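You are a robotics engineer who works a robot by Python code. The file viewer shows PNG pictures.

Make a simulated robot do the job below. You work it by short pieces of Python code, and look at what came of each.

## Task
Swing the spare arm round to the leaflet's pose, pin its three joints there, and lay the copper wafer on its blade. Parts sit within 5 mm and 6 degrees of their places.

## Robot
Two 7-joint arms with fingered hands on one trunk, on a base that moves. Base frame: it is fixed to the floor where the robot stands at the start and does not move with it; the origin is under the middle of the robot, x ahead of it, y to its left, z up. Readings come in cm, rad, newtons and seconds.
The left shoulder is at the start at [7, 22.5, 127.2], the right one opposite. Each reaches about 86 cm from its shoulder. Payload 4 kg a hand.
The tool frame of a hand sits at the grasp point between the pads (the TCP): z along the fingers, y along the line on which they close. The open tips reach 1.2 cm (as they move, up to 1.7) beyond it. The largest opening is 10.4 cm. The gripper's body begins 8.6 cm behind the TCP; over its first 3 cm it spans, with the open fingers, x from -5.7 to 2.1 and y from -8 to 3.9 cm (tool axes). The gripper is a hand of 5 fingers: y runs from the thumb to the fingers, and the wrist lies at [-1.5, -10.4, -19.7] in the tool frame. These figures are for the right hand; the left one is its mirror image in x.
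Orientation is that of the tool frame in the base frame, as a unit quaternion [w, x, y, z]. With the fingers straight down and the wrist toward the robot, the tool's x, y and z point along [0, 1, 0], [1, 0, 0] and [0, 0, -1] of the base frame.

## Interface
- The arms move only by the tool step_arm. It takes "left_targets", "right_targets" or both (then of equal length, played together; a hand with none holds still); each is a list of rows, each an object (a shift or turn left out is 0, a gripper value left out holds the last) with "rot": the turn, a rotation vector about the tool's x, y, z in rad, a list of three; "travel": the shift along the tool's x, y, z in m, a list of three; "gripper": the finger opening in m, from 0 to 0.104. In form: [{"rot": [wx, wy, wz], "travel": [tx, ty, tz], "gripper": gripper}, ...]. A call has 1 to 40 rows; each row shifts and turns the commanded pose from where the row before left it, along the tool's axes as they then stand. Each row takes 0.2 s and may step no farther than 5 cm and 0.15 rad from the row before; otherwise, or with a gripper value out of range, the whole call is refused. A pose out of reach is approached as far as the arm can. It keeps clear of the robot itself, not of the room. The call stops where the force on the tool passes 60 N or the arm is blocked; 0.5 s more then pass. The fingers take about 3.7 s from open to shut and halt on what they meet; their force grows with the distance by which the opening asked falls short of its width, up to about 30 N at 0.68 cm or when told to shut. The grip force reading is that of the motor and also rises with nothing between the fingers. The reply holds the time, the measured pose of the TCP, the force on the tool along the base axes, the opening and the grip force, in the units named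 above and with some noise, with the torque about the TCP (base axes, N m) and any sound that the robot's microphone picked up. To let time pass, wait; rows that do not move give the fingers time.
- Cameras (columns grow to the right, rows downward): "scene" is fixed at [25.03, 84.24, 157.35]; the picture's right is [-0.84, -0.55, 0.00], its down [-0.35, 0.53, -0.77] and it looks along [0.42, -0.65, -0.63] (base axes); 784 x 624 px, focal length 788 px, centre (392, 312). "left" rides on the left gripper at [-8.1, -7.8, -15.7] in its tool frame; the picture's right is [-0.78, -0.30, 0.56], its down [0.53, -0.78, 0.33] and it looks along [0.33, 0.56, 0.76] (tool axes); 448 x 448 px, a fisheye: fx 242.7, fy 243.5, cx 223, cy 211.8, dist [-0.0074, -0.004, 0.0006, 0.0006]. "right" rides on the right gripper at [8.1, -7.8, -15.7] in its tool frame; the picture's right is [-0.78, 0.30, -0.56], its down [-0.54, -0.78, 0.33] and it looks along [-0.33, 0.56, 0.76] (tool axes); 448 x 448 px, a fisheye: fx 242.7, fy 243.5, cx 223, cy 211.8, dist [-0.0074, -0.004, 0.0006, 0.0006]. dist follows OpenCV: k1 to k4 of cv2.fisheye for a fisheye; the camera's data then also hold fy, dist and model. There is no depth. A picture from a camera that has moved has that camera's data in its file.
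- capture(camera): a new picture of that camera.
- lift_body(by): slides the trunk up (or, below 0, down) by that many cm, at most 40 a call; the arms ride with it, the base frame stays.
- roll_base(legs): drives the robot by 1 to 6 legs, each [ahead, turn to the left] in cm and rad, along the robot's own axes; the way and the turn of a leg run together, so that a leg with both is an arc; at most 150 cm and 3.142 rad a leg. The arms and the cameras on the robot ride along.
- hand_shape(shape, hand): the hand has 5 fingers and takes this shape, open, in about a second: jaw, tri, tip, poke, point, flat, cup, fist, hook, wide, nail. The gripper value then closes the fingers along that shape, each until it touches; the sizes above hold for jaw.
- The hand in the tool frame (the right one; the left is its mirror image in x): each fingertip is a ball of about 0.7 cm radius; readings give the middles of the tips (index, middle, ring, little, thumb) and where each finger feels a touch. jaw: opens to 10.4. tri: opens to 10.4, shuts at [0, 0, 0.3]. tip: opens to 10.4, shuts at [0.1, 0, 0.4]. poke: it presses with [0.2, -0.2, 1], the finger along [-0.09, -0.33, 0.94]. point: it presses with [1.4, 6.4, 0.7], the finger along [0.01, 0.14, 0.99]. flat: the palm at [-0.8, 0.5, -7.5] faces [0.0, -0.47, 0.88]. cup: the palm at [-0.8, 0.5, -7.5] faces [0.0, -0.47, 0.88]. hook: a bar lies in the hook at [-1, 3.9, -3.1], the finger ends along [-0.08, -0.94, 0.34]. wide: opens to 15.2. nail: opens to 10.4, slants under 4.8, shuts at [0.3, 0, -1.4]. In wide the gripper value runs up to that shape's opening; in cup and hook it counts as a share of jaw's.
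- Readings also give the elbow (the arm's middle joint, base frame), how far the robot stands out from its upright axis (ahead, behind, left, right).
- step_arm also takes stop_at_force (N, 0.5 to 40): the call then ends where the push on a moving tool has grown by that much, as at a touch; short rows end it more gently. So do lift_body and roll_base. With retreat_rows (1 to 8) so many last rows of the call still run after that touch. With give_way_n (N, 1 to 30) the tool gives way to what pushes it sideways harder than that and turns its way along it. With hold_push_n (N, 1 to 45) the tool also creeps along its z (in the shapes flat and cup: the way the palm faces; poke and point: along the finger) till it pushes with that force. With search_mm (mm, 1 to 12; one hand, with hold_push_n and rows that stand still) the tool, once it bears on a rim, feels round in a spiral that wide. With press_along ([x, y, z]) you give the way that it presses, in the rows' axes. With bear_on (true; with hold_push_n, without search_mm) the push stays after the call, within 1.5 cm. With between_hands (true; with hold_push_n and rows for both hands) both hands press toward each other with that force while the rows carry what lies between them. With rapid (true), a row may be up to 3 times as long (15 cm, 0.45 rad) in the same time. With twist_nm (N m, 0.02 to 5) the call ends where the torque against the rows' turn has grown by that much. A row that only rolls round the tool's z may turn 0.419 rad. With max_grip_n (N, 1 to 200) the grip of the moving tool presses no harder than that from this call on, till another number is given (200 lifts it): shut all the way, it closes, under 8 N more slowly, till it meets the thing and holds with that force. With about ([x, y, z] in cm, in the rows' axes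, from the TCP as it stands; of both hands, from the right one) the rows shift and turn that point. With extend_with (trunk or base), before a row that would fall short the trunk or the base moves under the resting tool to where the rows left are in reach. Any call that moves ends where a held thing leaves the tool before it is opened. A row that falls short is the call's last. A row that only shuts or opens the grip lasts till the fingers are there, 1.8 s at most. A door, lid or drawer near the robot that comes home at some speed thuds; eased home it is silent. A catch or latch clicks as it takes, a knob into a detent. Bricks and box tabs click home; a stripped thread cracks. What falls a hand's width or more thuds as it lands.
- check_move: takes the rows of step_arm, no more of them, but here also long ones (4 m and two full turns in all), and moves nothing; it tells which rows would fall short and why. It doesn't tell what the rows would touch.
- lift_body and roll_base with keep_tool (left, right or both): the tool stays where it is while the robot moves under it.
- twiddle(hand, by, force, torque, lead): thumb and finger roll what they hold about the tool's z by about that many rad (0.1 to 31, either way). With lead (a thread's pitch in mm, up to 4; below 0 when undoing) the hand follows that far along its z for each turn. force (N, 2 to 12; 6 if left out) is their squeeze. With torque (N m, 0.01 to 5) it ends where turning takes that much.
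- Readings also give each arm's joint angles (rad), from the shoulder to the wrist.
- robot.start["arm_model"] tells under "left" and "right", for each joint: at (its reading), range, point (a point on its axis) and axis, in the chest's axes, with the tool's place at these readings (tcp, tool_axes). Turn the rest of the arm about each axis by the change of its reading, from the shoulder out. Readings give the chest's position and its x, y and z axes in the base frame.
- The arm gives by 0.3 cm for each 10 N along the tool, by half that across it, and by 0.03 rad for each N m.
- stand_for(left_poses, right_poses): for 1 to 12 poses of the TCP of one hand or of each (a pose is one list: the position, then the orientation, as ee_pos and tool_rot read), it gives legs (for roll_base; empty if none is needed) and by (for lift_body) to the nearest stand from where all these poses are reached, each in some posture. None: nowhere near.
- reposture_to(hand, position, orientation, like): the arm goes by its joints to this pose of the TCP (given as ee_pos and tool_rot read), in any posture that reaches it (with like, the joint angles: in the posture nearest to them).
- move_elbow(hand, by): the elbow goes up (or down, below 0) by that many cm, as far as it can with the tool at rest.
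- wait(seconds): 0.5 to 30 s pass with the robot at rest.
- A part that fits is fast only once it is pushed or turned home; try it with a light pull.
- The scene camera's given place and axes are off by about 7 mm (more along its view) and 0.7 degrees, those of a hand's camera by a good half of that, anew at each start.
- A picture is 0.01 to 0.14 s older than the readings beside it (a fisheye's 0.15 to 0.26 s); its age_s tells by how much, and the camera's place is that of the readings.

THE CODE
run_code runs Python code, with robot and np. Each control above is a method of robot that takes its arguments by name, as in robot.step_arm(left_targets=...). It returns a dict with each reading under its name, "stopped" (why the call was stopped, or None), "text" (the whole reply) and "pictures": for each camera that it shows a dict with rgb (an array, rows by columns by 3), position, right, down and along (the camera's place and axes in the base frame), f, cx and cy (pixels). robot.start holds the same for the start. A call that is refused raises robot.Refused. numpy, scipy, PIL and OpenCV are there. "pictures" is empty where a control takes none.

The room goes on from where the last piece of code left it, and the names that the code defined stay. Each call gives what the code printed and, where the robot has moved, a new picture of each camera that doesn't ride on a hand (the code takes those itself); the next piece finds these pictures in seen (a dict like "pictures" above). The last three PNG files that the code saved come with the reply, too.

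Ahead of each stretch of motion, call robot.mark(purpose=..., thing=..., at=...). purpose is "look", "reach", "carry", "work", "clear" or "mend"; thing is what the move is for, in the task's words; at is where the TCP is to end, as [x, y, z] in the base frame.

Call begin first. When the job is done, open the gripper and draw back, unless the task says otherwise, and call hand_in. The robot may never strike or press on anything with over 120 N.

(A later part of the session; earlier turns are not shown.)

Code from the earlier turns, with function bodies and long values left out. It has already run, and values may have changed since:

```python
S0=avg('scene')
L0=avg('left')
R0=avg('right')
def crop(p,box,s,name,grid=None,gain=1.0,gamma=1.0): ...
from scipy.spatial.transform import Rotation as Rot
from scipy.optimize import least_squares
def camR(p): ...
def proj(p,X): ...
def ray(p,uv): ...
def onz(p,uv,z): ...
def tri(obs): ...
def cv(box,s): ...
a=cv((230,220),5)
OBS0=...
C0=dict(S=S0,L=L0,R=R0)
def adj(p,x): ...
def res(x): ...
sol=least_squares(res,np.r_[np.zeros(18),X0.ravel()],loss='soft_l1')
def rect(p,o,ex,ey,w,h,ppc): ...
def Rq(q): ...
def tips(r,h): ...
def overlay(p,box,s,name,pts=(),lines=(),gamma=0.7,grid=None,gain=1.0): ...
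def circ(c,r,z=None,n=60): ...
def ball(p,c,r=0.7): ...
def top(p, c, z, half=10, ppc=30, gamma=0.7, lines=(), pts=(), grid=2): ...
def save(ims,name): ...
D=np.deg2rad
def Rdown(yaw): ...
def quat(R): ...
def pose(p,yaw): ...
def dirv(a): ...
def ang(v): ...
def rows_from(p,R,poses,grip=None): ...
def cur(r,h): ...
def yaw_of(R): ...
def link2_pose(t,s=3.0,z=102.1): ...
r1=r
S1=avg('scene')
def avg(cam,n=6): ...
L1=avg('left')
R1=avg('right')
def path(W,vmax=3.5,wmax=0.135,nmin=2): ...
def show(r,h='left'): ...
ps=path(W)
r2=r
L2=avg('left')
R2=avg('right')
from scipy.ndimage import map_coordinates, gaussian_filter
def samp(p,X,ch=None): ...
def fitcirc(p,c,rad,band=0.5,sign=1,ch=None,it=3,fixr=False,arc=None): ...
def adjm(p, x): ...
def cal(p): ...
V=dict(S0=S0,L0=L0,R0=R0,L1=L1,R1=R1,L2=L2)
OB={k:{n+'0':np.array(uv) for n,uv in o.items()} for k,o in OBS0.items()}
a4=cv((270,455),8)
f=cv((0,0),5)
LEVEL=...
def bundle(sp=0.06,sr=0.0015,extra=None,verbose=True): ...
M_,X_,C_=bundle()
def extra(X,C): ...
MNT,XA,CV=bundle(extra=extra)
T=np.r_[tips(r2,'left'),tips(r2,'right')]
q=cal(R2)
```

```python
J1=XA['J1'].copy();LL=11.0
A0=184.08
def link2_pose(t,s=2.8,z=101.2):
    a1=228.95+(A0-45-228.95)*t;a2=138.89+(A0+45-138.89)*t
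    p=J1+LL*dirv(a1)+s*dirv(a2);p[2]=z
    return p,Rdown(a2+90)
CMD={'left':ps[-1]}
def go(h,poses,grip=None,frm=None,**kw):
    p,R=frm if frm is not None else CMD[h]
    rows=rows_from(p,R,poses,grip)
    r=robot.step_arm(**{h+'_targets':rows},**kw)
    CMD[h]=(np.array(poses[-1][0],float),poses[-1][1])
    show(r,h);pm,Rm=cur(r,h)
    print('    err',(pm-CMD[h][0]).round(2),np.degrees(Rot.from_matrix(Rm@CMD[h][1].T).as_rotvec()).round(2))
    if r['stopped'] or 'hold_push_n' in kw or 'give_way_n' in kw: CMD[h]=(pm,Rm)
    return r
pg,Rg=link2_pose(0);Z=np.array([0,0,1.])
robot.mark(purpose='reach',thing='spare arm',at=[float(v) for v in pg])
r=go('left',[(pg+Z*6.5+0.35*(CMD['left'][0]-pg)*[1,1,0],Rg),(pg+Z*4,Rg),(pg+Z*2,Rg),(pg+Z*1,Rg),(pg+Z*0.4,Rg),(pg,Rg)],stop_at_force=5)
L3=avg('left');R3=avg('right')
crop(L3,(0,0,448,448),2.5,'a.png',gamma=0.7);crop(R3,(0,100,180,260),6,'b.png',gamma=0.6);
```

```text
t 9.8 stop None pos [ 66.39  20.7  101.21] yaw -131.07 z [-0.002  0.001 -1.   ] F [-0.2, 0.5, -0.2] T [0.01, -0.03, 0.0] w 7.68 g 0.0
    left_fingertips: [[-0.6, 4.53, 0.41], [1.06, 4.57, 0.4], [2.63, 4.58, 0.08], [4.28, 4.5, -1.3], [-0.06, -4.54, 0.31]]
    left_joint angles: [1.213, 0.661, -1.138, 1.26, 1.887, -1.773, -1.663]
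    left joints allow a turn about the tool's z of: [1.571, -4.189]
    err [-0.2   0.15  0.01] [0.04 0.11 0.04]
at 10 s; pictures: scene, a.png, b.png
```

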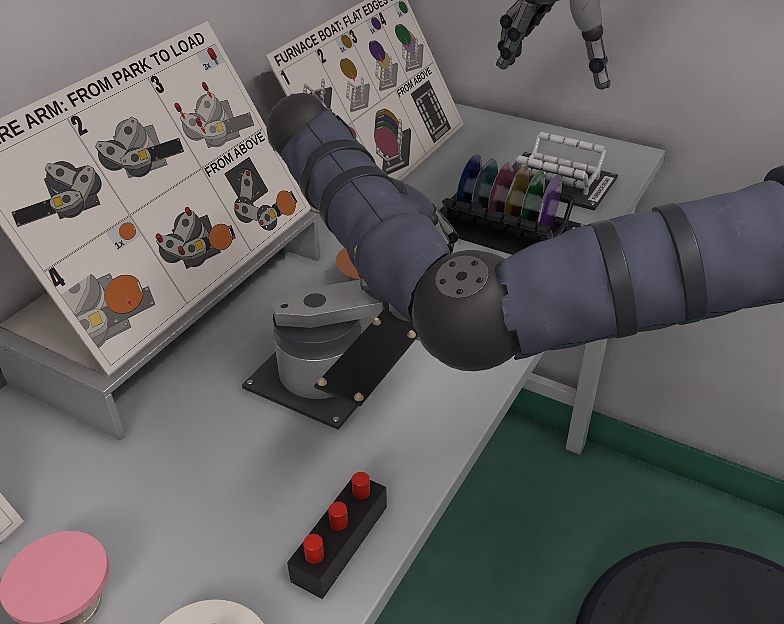

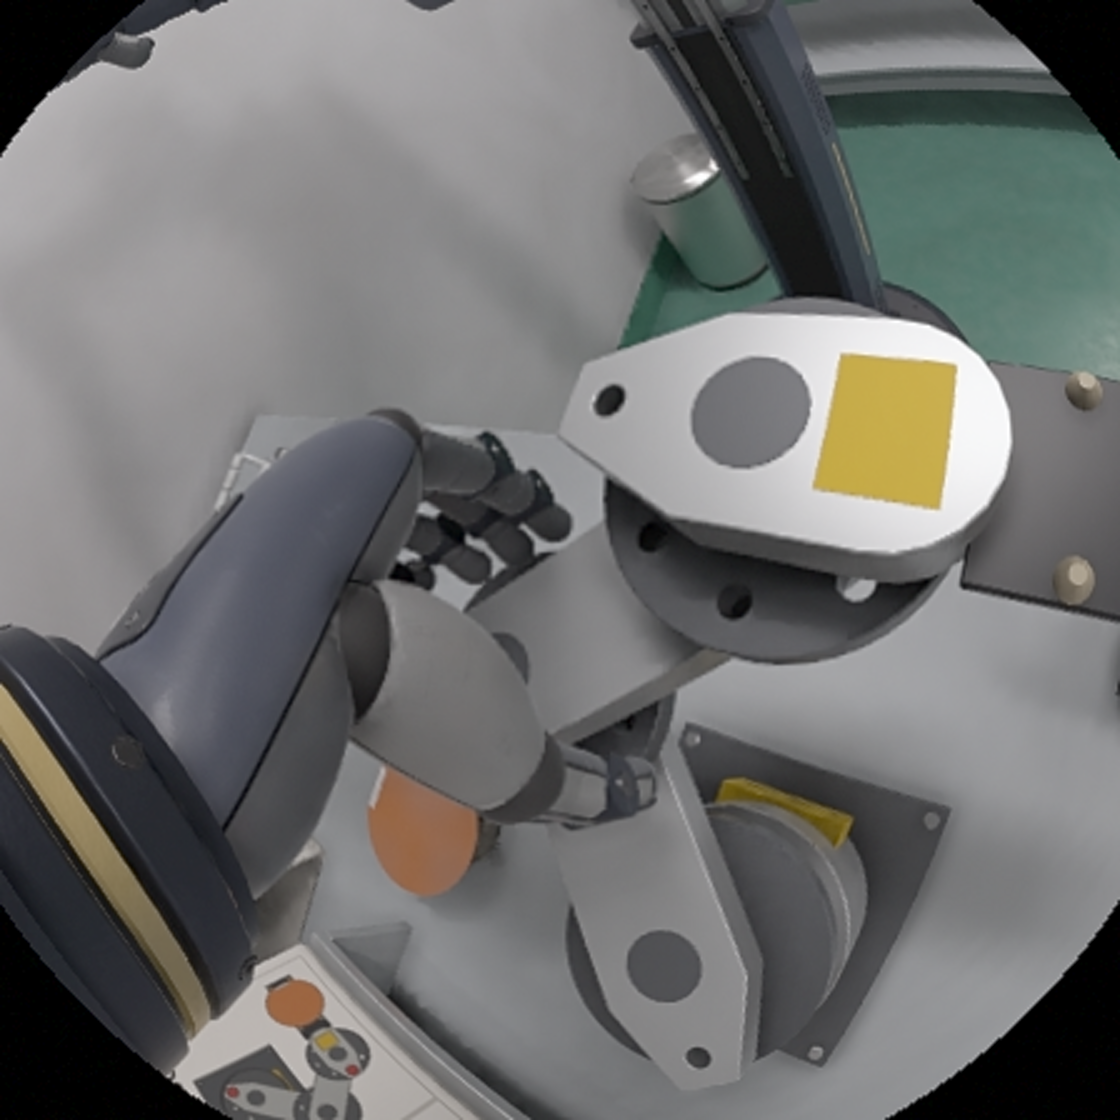

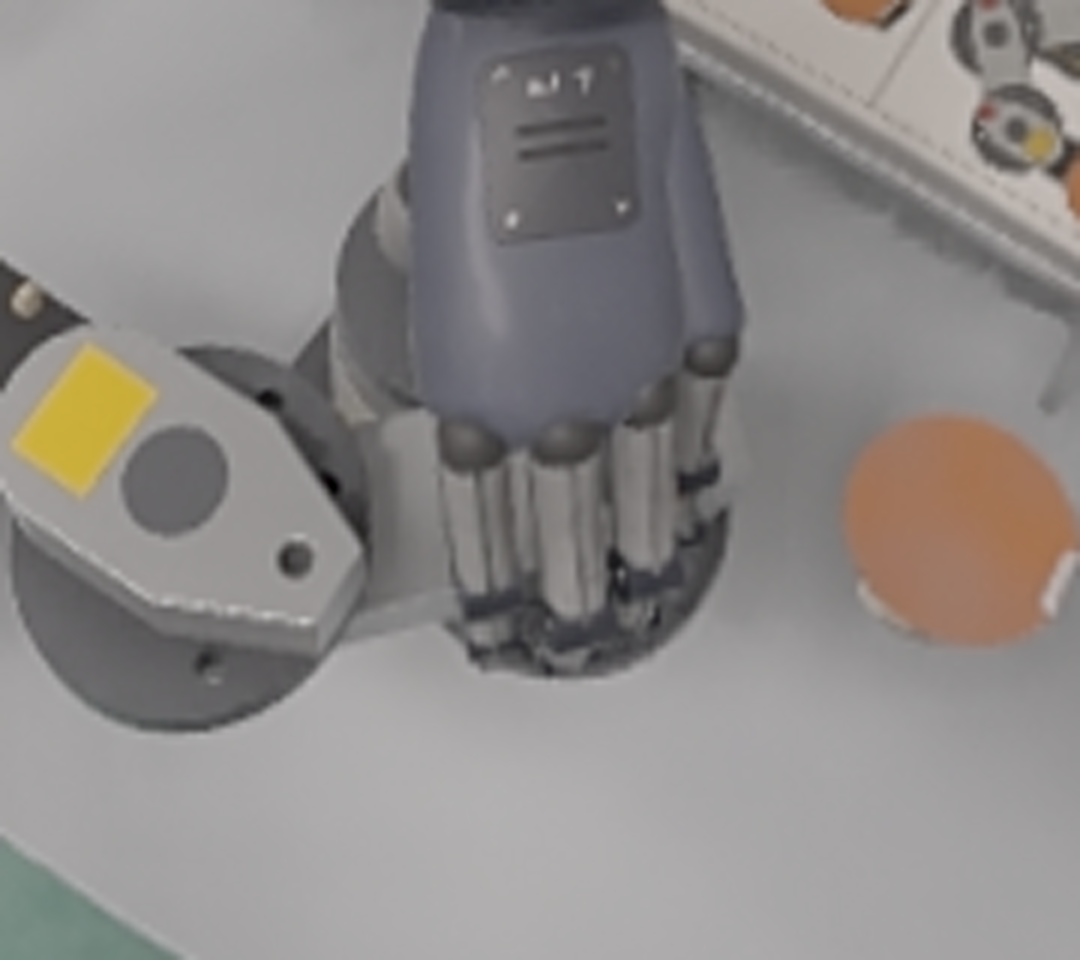

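```python
V['L3']=L3;q=cal(L3)
for k,rad in (('J1',1.4),('J3',1.4),('H1',.45),('H3',.45)):
    c_,rr,e=fitcirc(q,XA[k],rad,0.5 if rad>1 else 0.35);print(k,c_.round(2),(c_-XA[k]).round(2),round(rr,3),round(e,3));OB[k]['L3']=proj(q,c_)[0]
for k in ('SC1','SC2','SC3'):
    c_,rr,e=fitcirc(q,XA[k],0.4,0.35,sign=-1);print(k,(c_-XA[k]).round(2),round(rr,3),round(e,3));OB[k]['L3']=proj(q,c_)[0]
f=cv((0,0),2.5)
for k,u in dict(Y1=(813,488),Y2=(842,353),Y3=(958,365),Y4=(940,510)).items(): OB[k]['L3']=np.array(f(*u))
MNT,XA,CV=bundle(extra=extra)
q=CV['L3']
for z in (103.6,103.8,104.0):
    c_,rr,e=fitcirc(q,np.r_[XA['J3'][:2],z],5.1,0.4,arc=(-60,40));print(z,c_.round(2),rr,e)
    c2_,rr,e=fitcirc(q,np.r_[XA['J3'][:2],z]+3.8*dirv(4),.45,0.3);print(z,c2_.round(2),rr,e,ang(c2_-c_),np.linalg.norm(c2_-c_))
CMD['left']=cur(r,'left')
r=go('left',[CMD['left']],grip=4.2,max_grip_n=22)
```

```text
J1 [75.98 26.95 97.44] [ 0.05 -0.06  0.  ] 1.392 0.009
J3 [ 60.51  25.86 105.79] [ 0.1  -0.08  0.  ] 1.402 0.008
H1 [78.42 29.82 97.43] [ 0.05 -0.07  0.  ] 0.448 0.008
H3 [ 60.77  22.08 105.77] [ 0.12 -0.06  0.  ] 0.456 0.006
SC1 [ 0.1  -0.05  0.  ] 0.383 0.023
SC2 [-0.02 -0.07  0.  ] 0.385 0.027
SC3 [ 0.06 -0.11  0.  ] 0.386 0.022
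cost 70.20478275521708 268
scene [-0.378  0.363 -0.634  0.004 -0.014  0.003]
left [-0.271  0.416  0.658  0.002 -0.002  0.   ]
right [ 0.15  -0.371 -0.056  0.003 -0.001  0.005]
S0 [ 0.  0. -0.  0. -0.  0.]
L0 [ 0.056  0.018  0.01   0.    -0.     0.   ]
R0 [ 0.109 -0.037 -0.049 -0.001  0.001 -0.002]
L1 [-0.073 -0.011  0.059 -0.001  0.     0.001]
R1 [-0.096  0.041  0.058  0.001 -0.001  0.002]
L2 [ 0.047 -0.051 -0.087 -0.     0.    -0.001]
L3 [-0.045  0.033  0.011  0.    -0.001 -0.   ]
J1 [75.94 26.97 97.4 ] [0.06 0.09 0.26]
H1 [78.39 29.86 97.4 ] [0.07 0.1  0.26]
J2 [ 68.72  18.67 101.59] [0.05 0.07 0.25]
H2 [ 71.54  16.2  101.59] [0.07 0.09 0.26]
J3 [ 60.43  25.9  105.76] [0.05 0.06 0.25]
H3 [ 60.67  22.11 105.74] [0.05 0.06 0.25]
B1 [ 61.68  44.36 104.62] [0.1  0.09 0.27]
B2 [ 56.58  44.   104.52] [0.08 0.07 0.26]
C1 [ 61.23  43.71 104.79] [0.09 0.08 0.25]
C2 [ 57.1   43.43 104.78] [0.09 0.08 0.25]
C3 [ 61.98  33.45 104.78] [0.07 0.07 0.25]
C4 [ 57.81  33.17 104.78] [0.06 0.07 0.25]
SC1 [68.76 33.2  85.92] [0.07 0.08 0.26]
SC2 [69.66 19.85 85.92] [0.07 0.09 0.26]
PC1 [68.11 33.76 85.29] [0.12 0.13 0.3 ]
P1 [58.38 42.29 90.83] [0.08 0.07 0.26]
P2 [58.06 46.77 90.83] [0.09 0.07 0.26]
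P3 [57.74 51.27 90.83] [0.1  0.07 0.26]
TAG [82.05  2.8  89.7 ] [0.41 0.19 0.46]
SC3 [82.12 34.15 85.92] [0.07 0.11 0.26]
SC4 [83.04 20.73 85.92] [0.13 0.15 0.26]
103.6 [ 60.35  26.1  103.6 ] 5.15216912537177 0.006069314512322954
103.6 [ 64.22  26.18 103.6 ] 0.43592574785228233 0.0034387496091182745 1.1116743382601153 3.8700968716494963
103.8 [ 60.44  26.19 103.8 ] 5.073757725486477 0.005986731381450561
103.8 [ 64.25  26.26 103.8 ] 0.42925873015628874 0.0033561960210729547 1.1108545287521288 3.8112958798744914
104.0 [ 60.52  26.27 104.  ] 4.9947799036367915 0.005906257333390563
104.0 [ 64.27  26.34 104.  ] 0.4225821762268699 0.003253368650893873 1.1107604293725155 3.751826849574779
t 11.1 stop None pos [ 66.36  20.59 101.34] yaw -131.22 z [-0.001  0.003 -1.   ] F [-2.8, -3.4, -0.9] T [0.0, 0.01, -0.11] w 4.73 g 21.7
    left_mean force: [-1.82, -1.38, -0.05]
    left_fingertips: [[-0.62, 3.32, 0.36], [1.1, 3.26, 0.37], [2.73, 3.39, -0.01], [4.31, 2.79, -1.21], [-0.01, -2.98, 0.28]]
    left_touch: [[-0.62, 2.83, 0.34], [1.11, 2.89, 0.32], [2.75, 2.95, 0.01], -, [0.04, -2.51, 0.24]]
    left_joint angles: [1.213, 0.661, -1.14, 1.262, 1.887, -1.773, -1.663]
    right_mean force: [-0.19, -0.29, -0.4]
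    left joints allow a turn about the tool's z of: [1.571, -4.189]
    err [-0.03 -0.11  0.13] [ 0.11 -0.04 -0.15]
at 11 s; pictures: scene
```

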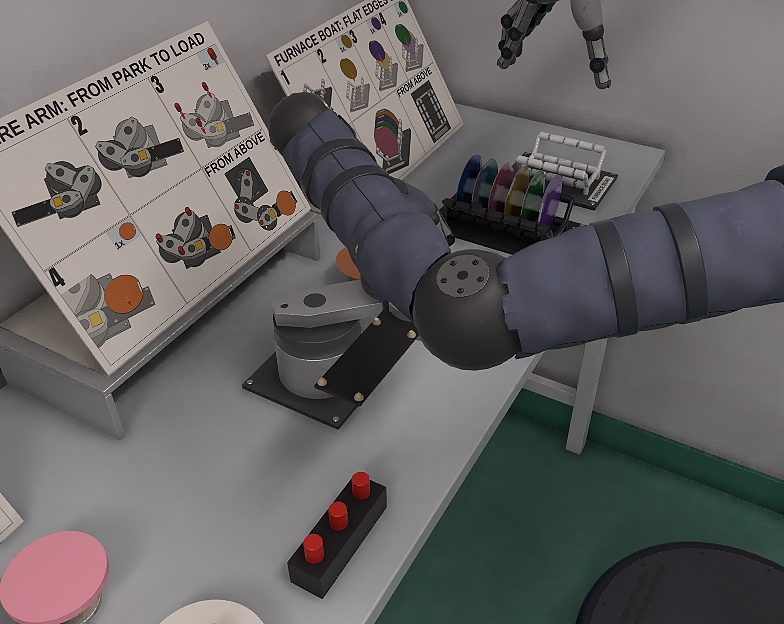

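```python
J1=XA['J1'].copy()
def Rz(a): return Rot.from_euler('z',a,degrees=True).as_matrix()
ph0,Rh0=np.array([66.37,20.63,101.28]),CMD['left'][1]
def l2(d1,d2):
    j20=J1+LL*dirv(228.95);j2=J1+LL*dirv(228.95+d1)
    return j2+Rz(d2)@(ph0-j20),Rz(d2)@Rh0
D1,D2=A0-45-228.95,A0+45-138.89
CMD['left']=(ph0,Rh0)
robot.mark(purpose='work',thing='spare arm',at=[float(v) for v in l2(D1,D2)[0]])
r=go('left',[l2(D1*t,D2*t) for t in (0.02,0.05,0.09,0.13,0.17,0.21,0.25)],stop_at_force=18)
L4=avg('left',3);R4=avg('right',3)
crop(L4,(0,0,448,448),2.5,'a.png',gamma=0.7);crop(R4,(0,80,180,260),6,'b.png',gamma=0.6);
```

```text
t 13.3 stop None pos [ 63.28  22.74 101.43] yaw -109.45 z [ 0.004 -0.001 -1.   ] F [0.0, -6.6, -0.3] T [0.03, 0.03, -0.24] w 4.59 g 17.3
    left_fingertips: [[-0.52, 3.14, 0.38], [1.1, 3.26, 0.37], [2.73, 3.39, -0.01], [4.32, 2.77, -1.21], [0.0, -3.11, 0.31]]
    left_touch: [[-0.58, 2.78, 0.44], [1.08, 2.76, 0.39], [2.78, 2.94, -0.06], -, [0.01, -2.57, 0.21]]
    left_joint angles: [1.108, 0.897, -1.082, 1.548, 1.913, -1.517, -1.328]
    left joints allow a turn about the tool's z of: [2.094, -3.665]
    err [ 0.1  -0.23  0.15] [-0.03 -0.34 -0.93]
at 13 s; pictures: scene, a.png, b.png
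```

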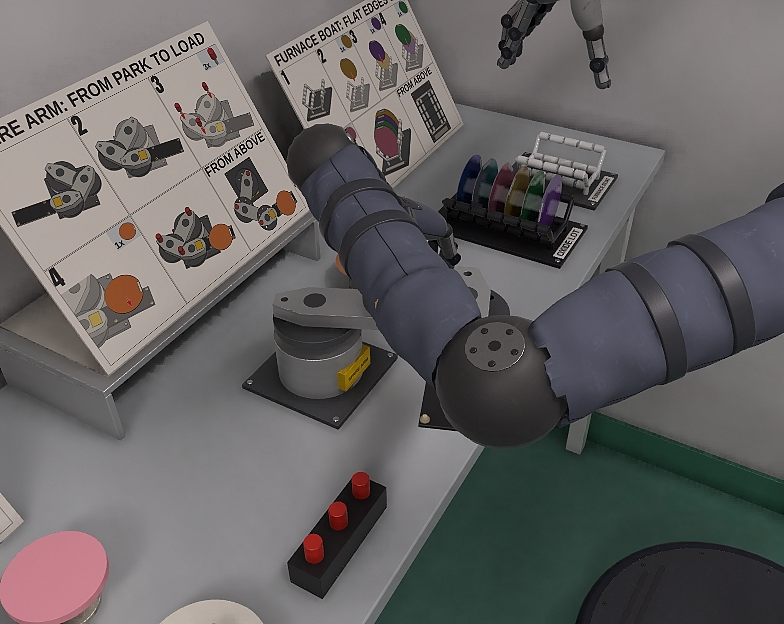

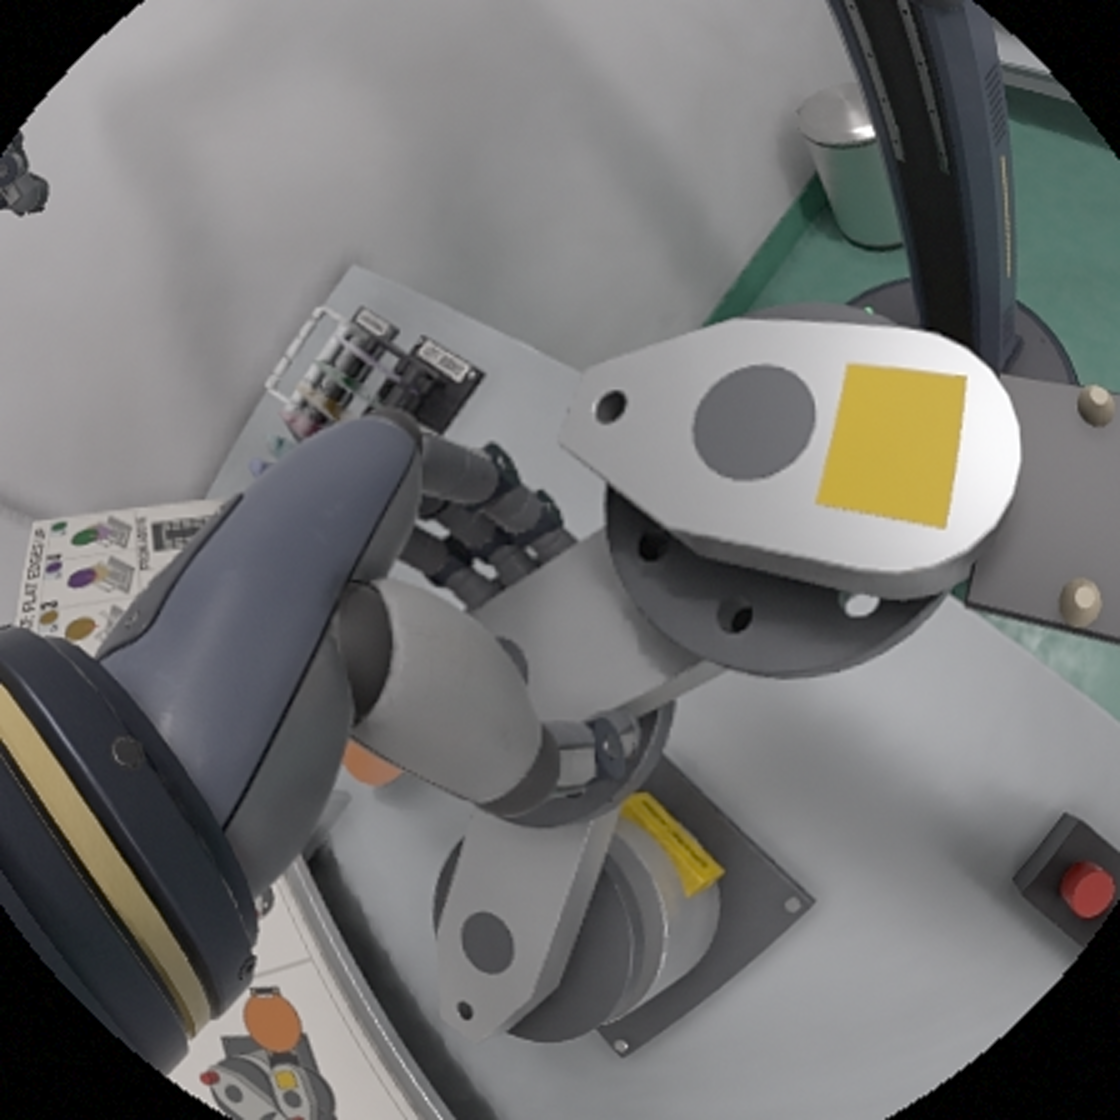

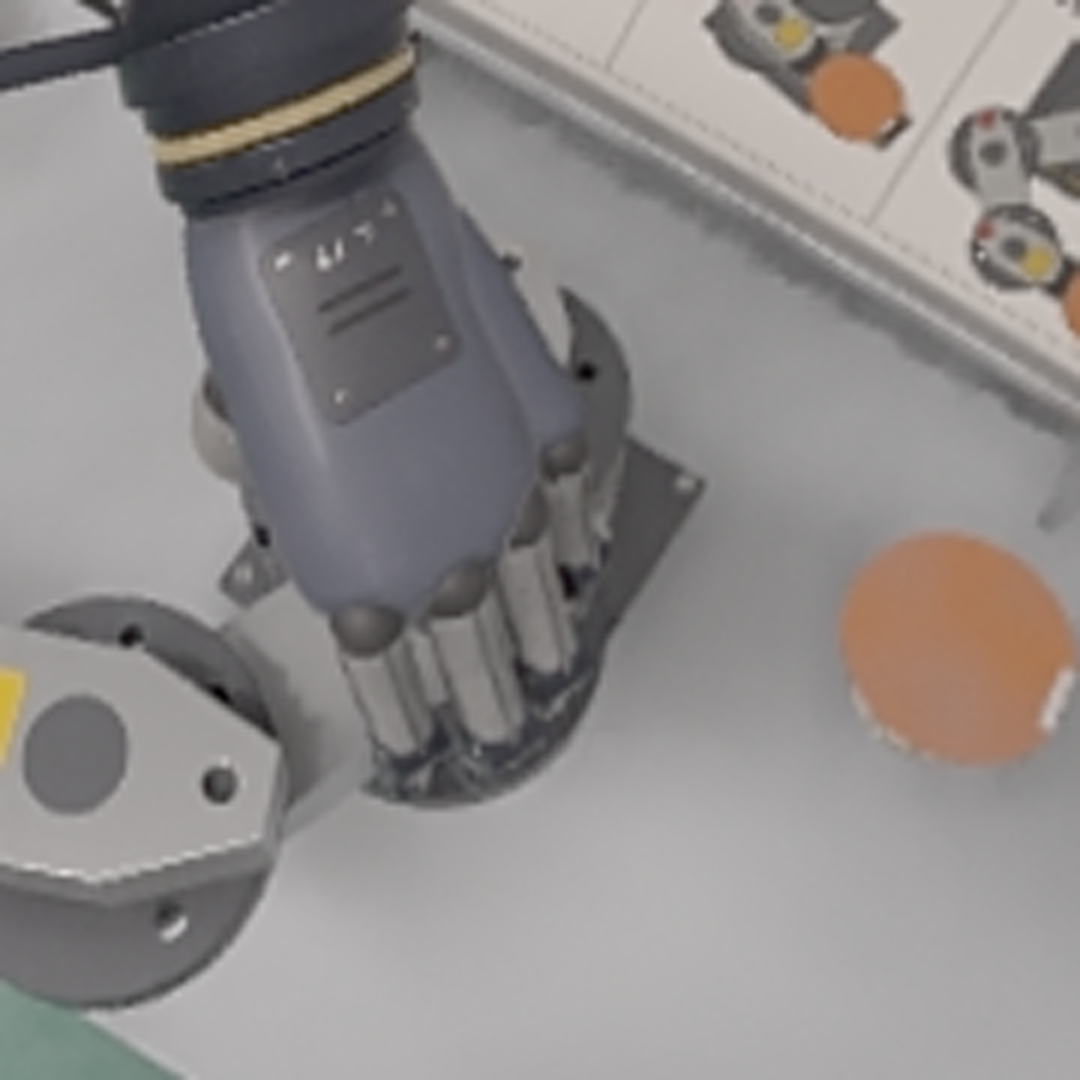

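```python
ts=list(np.linspace(0.25,0.93,17)[1:])+[0.96,0.975]
pp=[l2(D1*t,D2*t) for t in ts]
print(robot.check_move(left_targets=rows_from(*CMD['left'],pp))['text'][:60])
r=go('left',pp,grip=3.6,stop_at_force=18)
L5=avg('left',4);R5=avg('right',4);S5=avg('scene',4)
crop(L5,(0,0,448,448),2.5,'a.png',gamma=0.7);crop(R5,(0,60,200,260),5,'b.png',gamma=0.6);
```

```text
every row is in reach
left fingertips at the last pose, as n
t 17.9 stop None pos [ 65.    31.36 101.3 ] yaw -43.33 z [ 0.001 -0.002 -1.   ] F [-3.8, -2.2, 0.2] T [0.04, 0.04, -0.04] w 4.44 g 22.4
    left_fingertips: [[-0.72, 3.15, 0.4], [1.07, 3.13, 0.35], [2.77, 3.11, -0.01], [4.32, 2.77, -1.21], [-0.14, -3.14, 0.28]]
    left_touch: [[-0.76, 2.75, 0.45], [1.07, 2.69, 0.38], [2.73, 2.71, 0.02], -, [-0.03, -2.71, 0.27]]
    left_joint angles: [0.988, 1.279, -1.072, 1.845, 1.574, -0.927, -0.288]
    left joints allow a turn about the tool's z of: [2.793, -2.967]
    err [-0.32 -0.21  0.02] [ 0.   -0.09 -0.2 ]
at 18 s; pictures: scene, a.png, b.png
```

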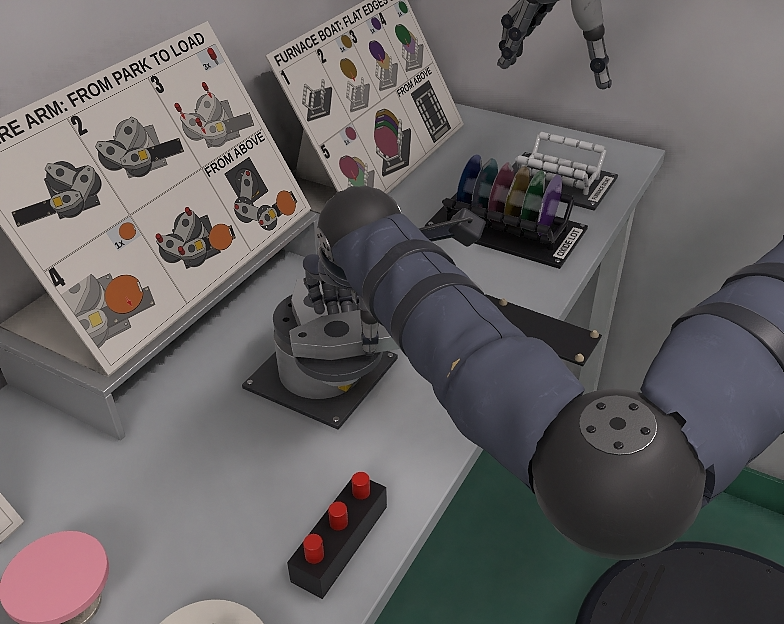

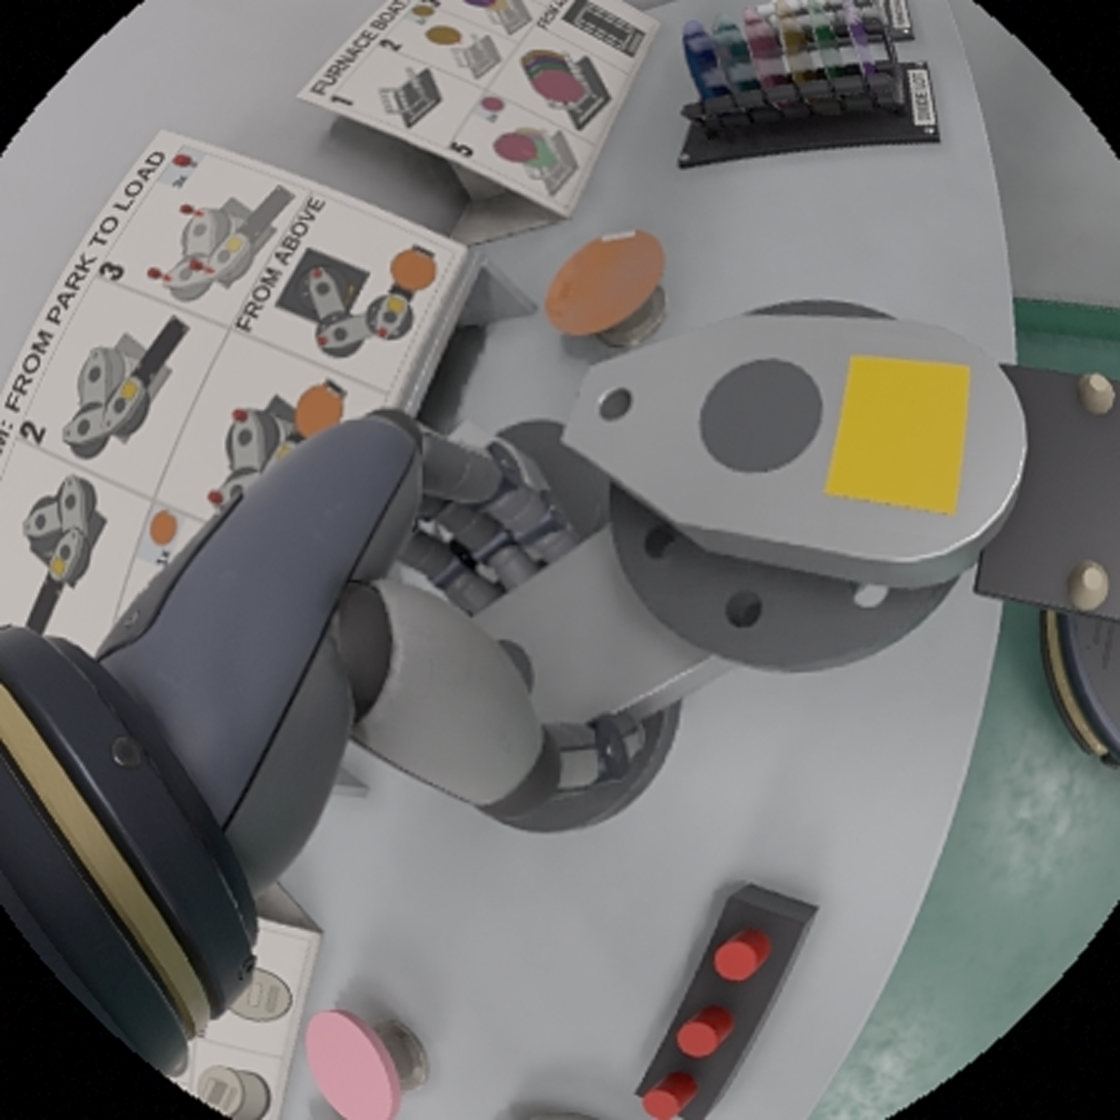

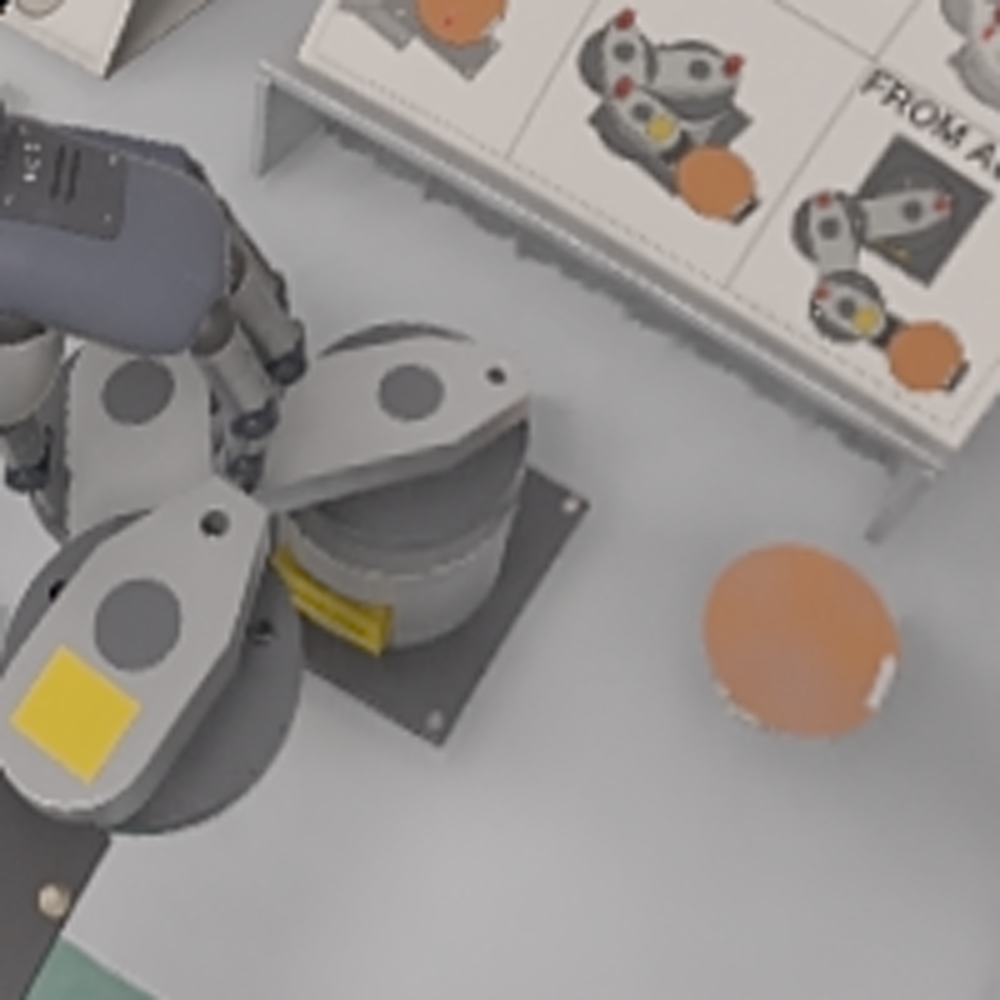

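```python
ZL=[XA['J1'][2],XA['J2'][2],XA['J3'][2]]
def fk(a1,a2,a3):
    j1=XA['J1'].copy();j2=j1+LL*dirv(a1);j2[2]=ZL[1];j3=j2+LL*dirv(a2);j3[2]=ZL[2]
    return dict(J1=j1,J2=j2,J3=j3,H1=j1-3.8*dirv(a1),H2=j2-3.8*dirv(a2),H3=j3-3.8*dirv(a3))
def meas(p,ks,g):
    q=cal(p);F=fk(*g);o={}
    for k in ks:
        rad=1.4 if k[0]=='J' else .44
        c_,rr,e=fitcirc(q,F[k],rad,0.6 if rad>1 else 0.38,it=4);o[k]=c_;print('  ',p['cam'],k,c_.round(2),round(rr,2),round(e,3))
    for u,v in (('J1','J2'),('J2','J3'),('H1','J1'),('H2','J2'),('H3','J3')):
        if u in o and v in o: d=o[v]-o[u];print('     ',u,v,round(np.hypot(d[0],d[1]),2),round(ang(d)%360,2))
    return o
g=(142,226.5,181)
oS=meas(S5,['J2','H2'],g);oR=meas(R5,['J1','H1','J2','J3','H3'],g);oL=meas(L5,['J3','H3'],g)
print(ang(oS['J2']-J1),np.linalg.norm((oS['J2']-J1)[:2]))
print(fk(A0-45,A0+45,A0+90))
q=cal(L5)
for k in ('P1','P2'): print(k,XA[k].round(2),fitcirc(q,XA[k],0.9,0.4,sign=-1,ch=[1,0,0]))
```

```text
scene J2 [ 67.22  33.73 101.59] 1.4 0.016
   scene H2 [ 69.76  36.54 101.59] 0.45 0.021
      H2 J2 3.79 227.84
   right J1 [75.77 26.96 97.4 ] 1.39 0.027
   right H1 [78.68 24.67 97.4 ] 0.39 0.018
   right J2 [ 66.95  33.63 101.59] 1.4 0.021
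   right J3 [ 59.39  25.65 105.76] 1.4 0.018
   right H3 [ 63.2   25.76 105.76] 0.45 0.017
      J1 J2 11.05 142.88
      J2 J3 11.0 226.54
      H1 J1 3.71 141.7
      H3 J3 3.81 181.67
   left J3 [ 59.5   25.73 105.76] 1.41 0.007
   left H3 [ 63.29  25.89 105.76] 0.45 0.012
      H3 J3 3.79 182.4
142.24664235620182 11.03388912339418
{'J1': array([75.94061894, 26.97491684, 97.40341133]), 'J2': array([ 67.62874531,  34.17996762, 101.59422423]), 'J3': array([ 60.42369453,  25.86809399, 105.75751538]), 'H1': array([78.81199346, 24.4858993 , 97.40341133]), 'H2': array([ 70.11776285,  37.05134215, 101.59422423]), 'H3': array([ 60.15332731,  29.65846357, 105.75751538])}
P1 [58.38 42.29 90.83] (array([58.14399339, 42.60382771, 90.82725813]), np.float64(0.9514172245790254), np.float64(0.01124976102609132))
P2 [58.06 46.77 90.83] (array([57.81364615, 47.14335472, 90.82781546]), np.float64(0.9533788367153915), np.float64(0.010657569320313531))
at 18 s; pictures: none, as the robot has not moved
```

```python
def l2rel(pose_,a1,d1,d2):
    j20=J1+LL*dirv(a1);j2=J1+LL*dirv(a1+d1)
    return j2+Rz(d2)@(pose_[0]-j20),Rz(d2)@pose_[1]
CMD['left']=cur(r,'left');c0=CMD['left']
r=go('left',[l2rel(c0,142.4,-3.3*t,2.5*t) for t in (0.45,0.8,1)],stop_at_force=15)
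L6=avg('left',4);R6=avg('right',4);S6=avg('scene',4)
g=(139,229,184)
oS=meas(S6,['J2','H2'],g);oR=meas(R6,['J1','H1','J2','J3','H3'],g);oL=meas(L6,['J3','H3'],g)
print(ang(oS['J2']-J1),np.linalg.norm((oS['J2']-J1)[:2]))
```

```text
t 18.8 stop None pos [ 65.64  31.91 101.35] yaw -40.87 z [-0.001 -0.003 -1.   ] F [-6.6, -0.2, 1.4] T [0.06, 0.08, 0.01] w 4.45 g 22.2
    left_fingertips: [[-0.72, 3.15, 0.4], [1.07, 3.13, 0.35], [2.77, 3.11, -0.01], [4.32, 2.77, -1.21], [-0.14, -3.14, 0.28]]
    left_touch: [[-0.74, 2.65, 0.37], [1.04, 2.6, 0.33], [2.7, 2.59, -0.07], -, [-0.17, -2.8, 0.31]]
    left_joint angles: [0.99, 1.274, -1.072, 1.834, 1.545, -0.923, -0.239]
    left joints allow a turn about the tool's z of: [2.793, -2.967]
    err [0.14 0.15 0.05] [-0.05  0.11 -0.03]
   scene J2 [ 67.66  34.27 101.59] 1.4 0.018
   scene H2 [ 70.07  37.23 101.59] 0.45 0.021
      H2 J2 3.82 230.78
   right J1 [75.78 26.96 97.4 ] 1.39 0.023
   right H1 [78.62 24.49 97.4 ] 0.41 0.022
   right J2 [ 67.36  34.11 101.59] 1.4 0.02
   right J3 [ 60.06  25.85 105.76] 1.4 0.012
   right H3 [ 63.84  26.07 105.76] 0.43 0.012
      J1 J2 11.04 139.72
      J2 J3 11.02 228.55
      H1 J1 3.77 138.83
      H3 J3 3.78 183.39
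   left J3 [ 60.13  25.93 105.76] 1.39 0.007
   left H3 [ 63.84  26.22 105.76] 0.45 0.008
      H3 J3 3.72 184.41
138.62891393955425 11.036111378517703
at 19 s; pictures: scene
```

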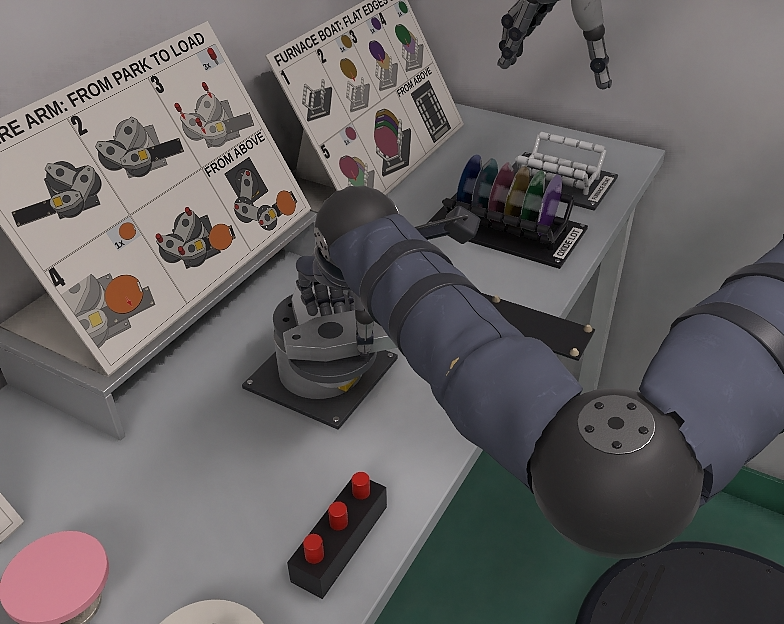

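```python
J3n=np.array([60.25,25.95,105.3]);a3=184.0
pw=J3n+2.0*dirv(a3);Rw=Rdown(a3+90)
robot.mark(purpose='reach',thing='spare arm',at=[float(v) for v in pw])
CMD['left']=cur(r,'left');c0=CMD['left']
r=go('left',[c0],grip=7.6)
CMD['left']=cur(r,'left');c0=CMD['left']
W=[c0,(c0[0]+Z*5.5,c0[1]),((c0[0]+pw)/2*[1,1,0]+Z*109.2,Rdown(-62)),(pw+Z*2.8,Rw)]
r=go('left',path(W,vmax=2.5))
L7=avg('left',4);R7=avg('right',4);S7=avg('scene',4)
oS=meas(S7,['J2','H2'],g);oR=meas(R7,['J1','H1'],g);oL=meas(L7,['J3'],g)
crop(L7,(0,0,448,448),2.5,'a.png',gamma=0.7);crop(R7,(0,60,200,260),5,'b.png',gamma=0.6);
```

```text
t 20.4 stop None pos [ 65.77  31.88 101.21] yaw -40.82 z [-0.001 -0.003 -1.   ] F [-0.1, 0.2, -0.7] T [0.01, -0.02, 0.01] w 7.74 g 0.0
    left_mean force: [-1.48, -0.07, 0.04]
    left_fingertips: [[-0.64, 4.54, 0.48], [1.05, 4.57, 0.39], [2.71, 4.51, 0.08], [4.28, 4.67, -1.43], [-0.03, -4.76, 0.3]]
    left_joint angles: [0.988, 1.276, -1.072, 1.836, 1.545, -0.92, -0.239]
    right_mean force: [0.02, -0.16, 0.08]
    left joints allow a turn about the tool's z of: [2.793, -2.967]
    err [ 0.13 -0.03 -0.14] [-0.    0.    0.05]
t 22.8 stop None pos [ 58.54  25.86 108.13] yaw -85.76 z [-0.004 -0.002 -1.   ] F [-0.1, -0.5, -0.4] T [0.02, -0.01, 0.0] w 7.75 g 0.1
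    left_fingertips: [[-0.64, 4.54, 0.48], [1.05, 4.57, 0.39], [2.71, 4.51, 0.08], [4.28, 4.67, -1.43], [-0.08, -4.65, 0.31]]
    left_joint angles: [1.07, 1.199, -0.941, 1.894, 1.944, -1.351, -0.874]
    left joints allow a turn about the tool's z of: [2.443, -3.316]
    err [0.29 0.05 0.03] [-0.12  0.23  0.24]
   scene J2 [ 67.66  34.28 101.59] 1.4 0.015
   scene H2 [ 70.09  37.23 101.59] 0.44 0.02
      H2 J2 3.82 230.5
   right J1 [75.9  26.98 97.4 ] 1.4 0.019
   right H1 [78.68 24.46 97.4 ] 0.39 0.016
      H1 J1 3.76 137.76
   left J3 [ 60.37  25.99 105.76] 1.4 0.011
at 23 s; pictures: scene, a.png, b.png
```

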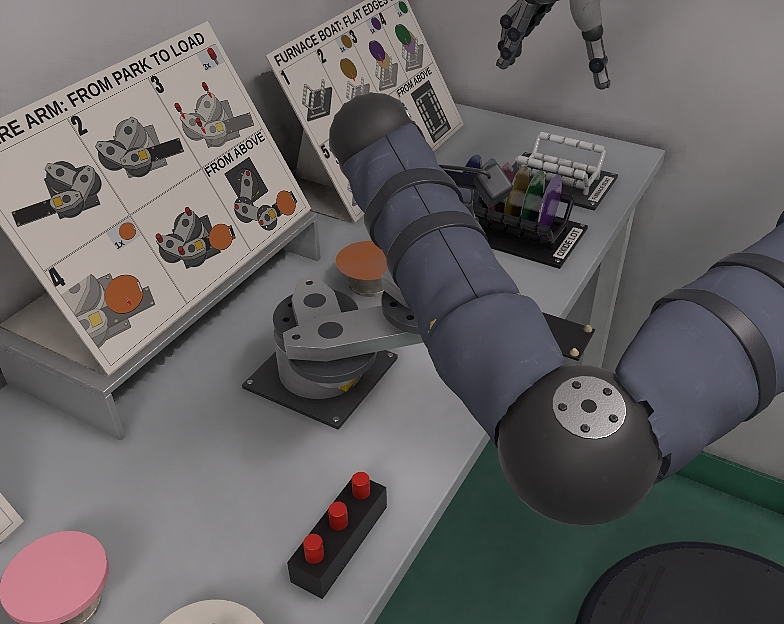

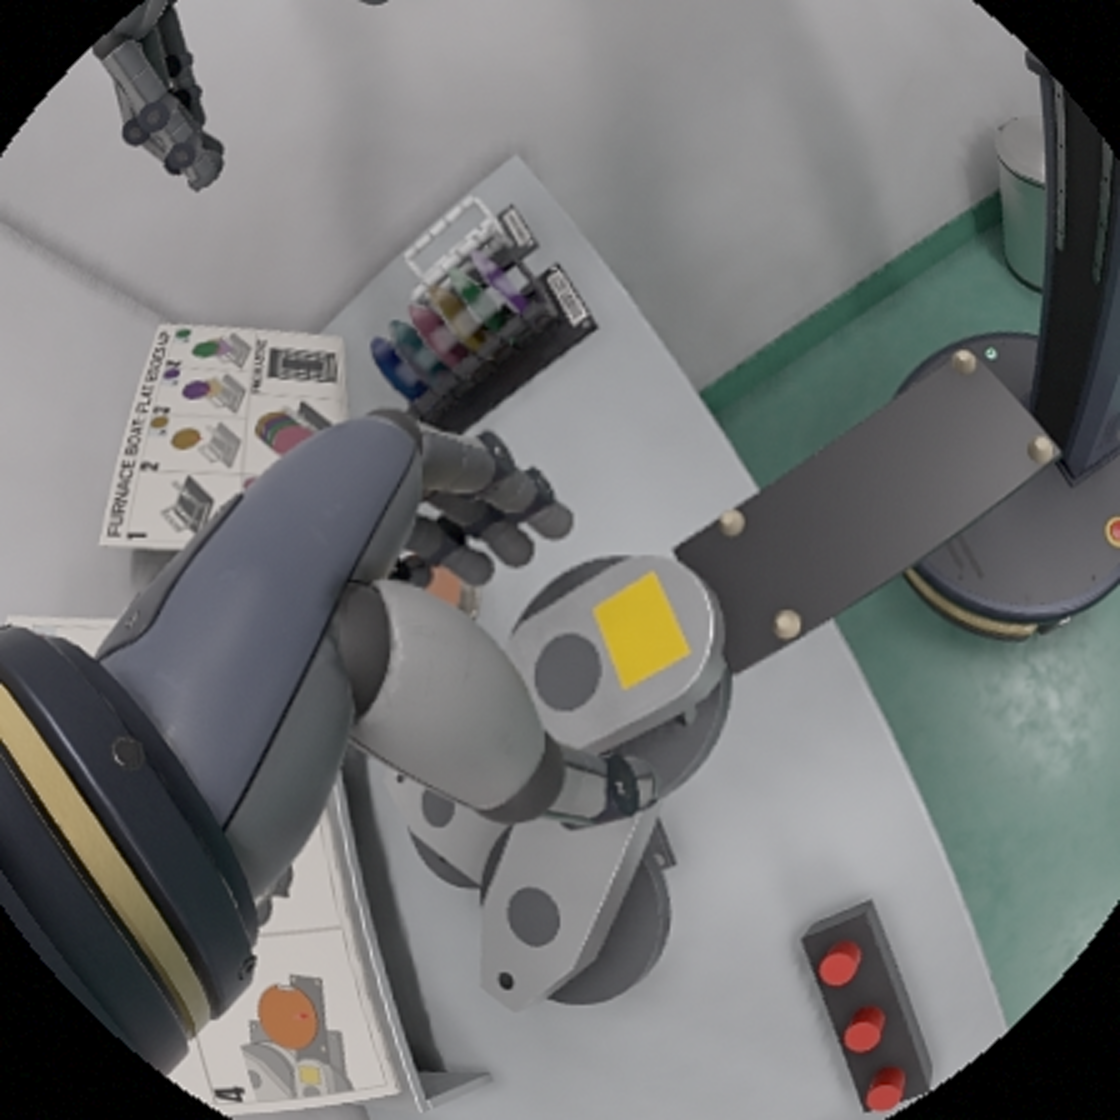

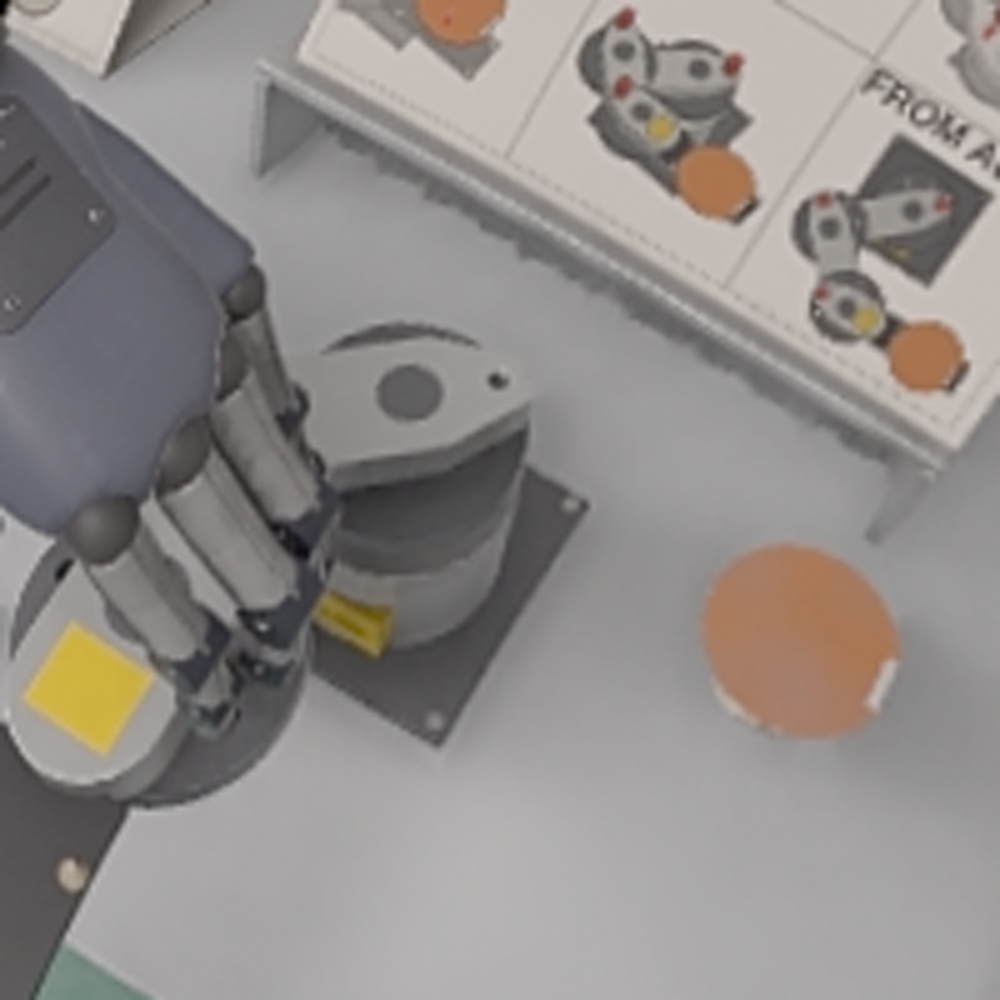

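```python
J3n=np.array([60.33,25.97,105.3]);pw=J3n+2.0*dirv(184)
CMD['left']=cur(r,'left');c0=CMD['left']
r=go('left',[(pw+Z*1.7,Rw),(pw+Z*0.6,Rw),(pw,Rw)],stop_at_force=6)
if not r['stopped']:
    r=go('left',[CMD['left']],grip=3.6,max_grip_n=22)
    L8=avg('left',4);oL=meas(L8,['J3'],g)
    crop(L8,(0,0,448,448),2.5,'a.png',gamma=0.7)
```

```text
t 24.4 stop None pos [ 58.36  25.88 105.22] yaw -85.87 z [ 0.006  0.    -1.   ] F [-0.5, 0.2, 0.0] T [-0.02, -0.01, 0.0] w 7.75 g 0.2
    left_fingertips: [[-0.64, 4.54, 0.48], [1.05, 4.57, 0.39], [2.71, 4.51, 0.08], [4.28, 4.67, -1.43], [-0.08, -4.65, 0.31]]
    left_joint angles: [1.037, 1.218, -0.995, 1.906, 1.922, -1.274, -0.918]
    left joints allow a turn about the tool's z of: [2.618, -3.142]
    err [ 0.03  0.05 -0.08] [ 0.01 -0.34  0.13]
t 25.9 stop None pos [ 58.19  25.75 105.23] yaw -86.10 z [ 0.006  0.    -1.   ] F [-0.7, -2.5, -0.1] T [0.01, 0.01, -0.08] w 4.55 g 22.0
    left_mean force: [-0.53, -1.36, 0.04]
    left_fingertips: [[-0.58, 3.05, 0.47], [1.15, 3.19, 0.36], [2.8, 3.19, -0.03], [4.23, 2.68, -1.16], [-0.14, -3.19, 0.3]]
    left_touch: [[-0.59, 2.75, 0.33], [1.15, 2.73, 0.4], [2.86, 2.66, 0.0], -, [-0.02, -2.71, 0.31]]
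    left_joint angles: [1.035, 1.216, -0.995, 1.906, 1.923, -1.276, -0.92]
    right_mean force: [0.12, 0.02, -0.11]
    left joints allow a turn about the tool's z of: [2.618, -3.142]
    err [-0.14 -0.08 -0.07] [ 0.01 -0.34 -0.1 ]
   left J3 [ 60.54  26.06 105.76] 1.43 0.016
at 26 s; pictures: scene, a.png
```

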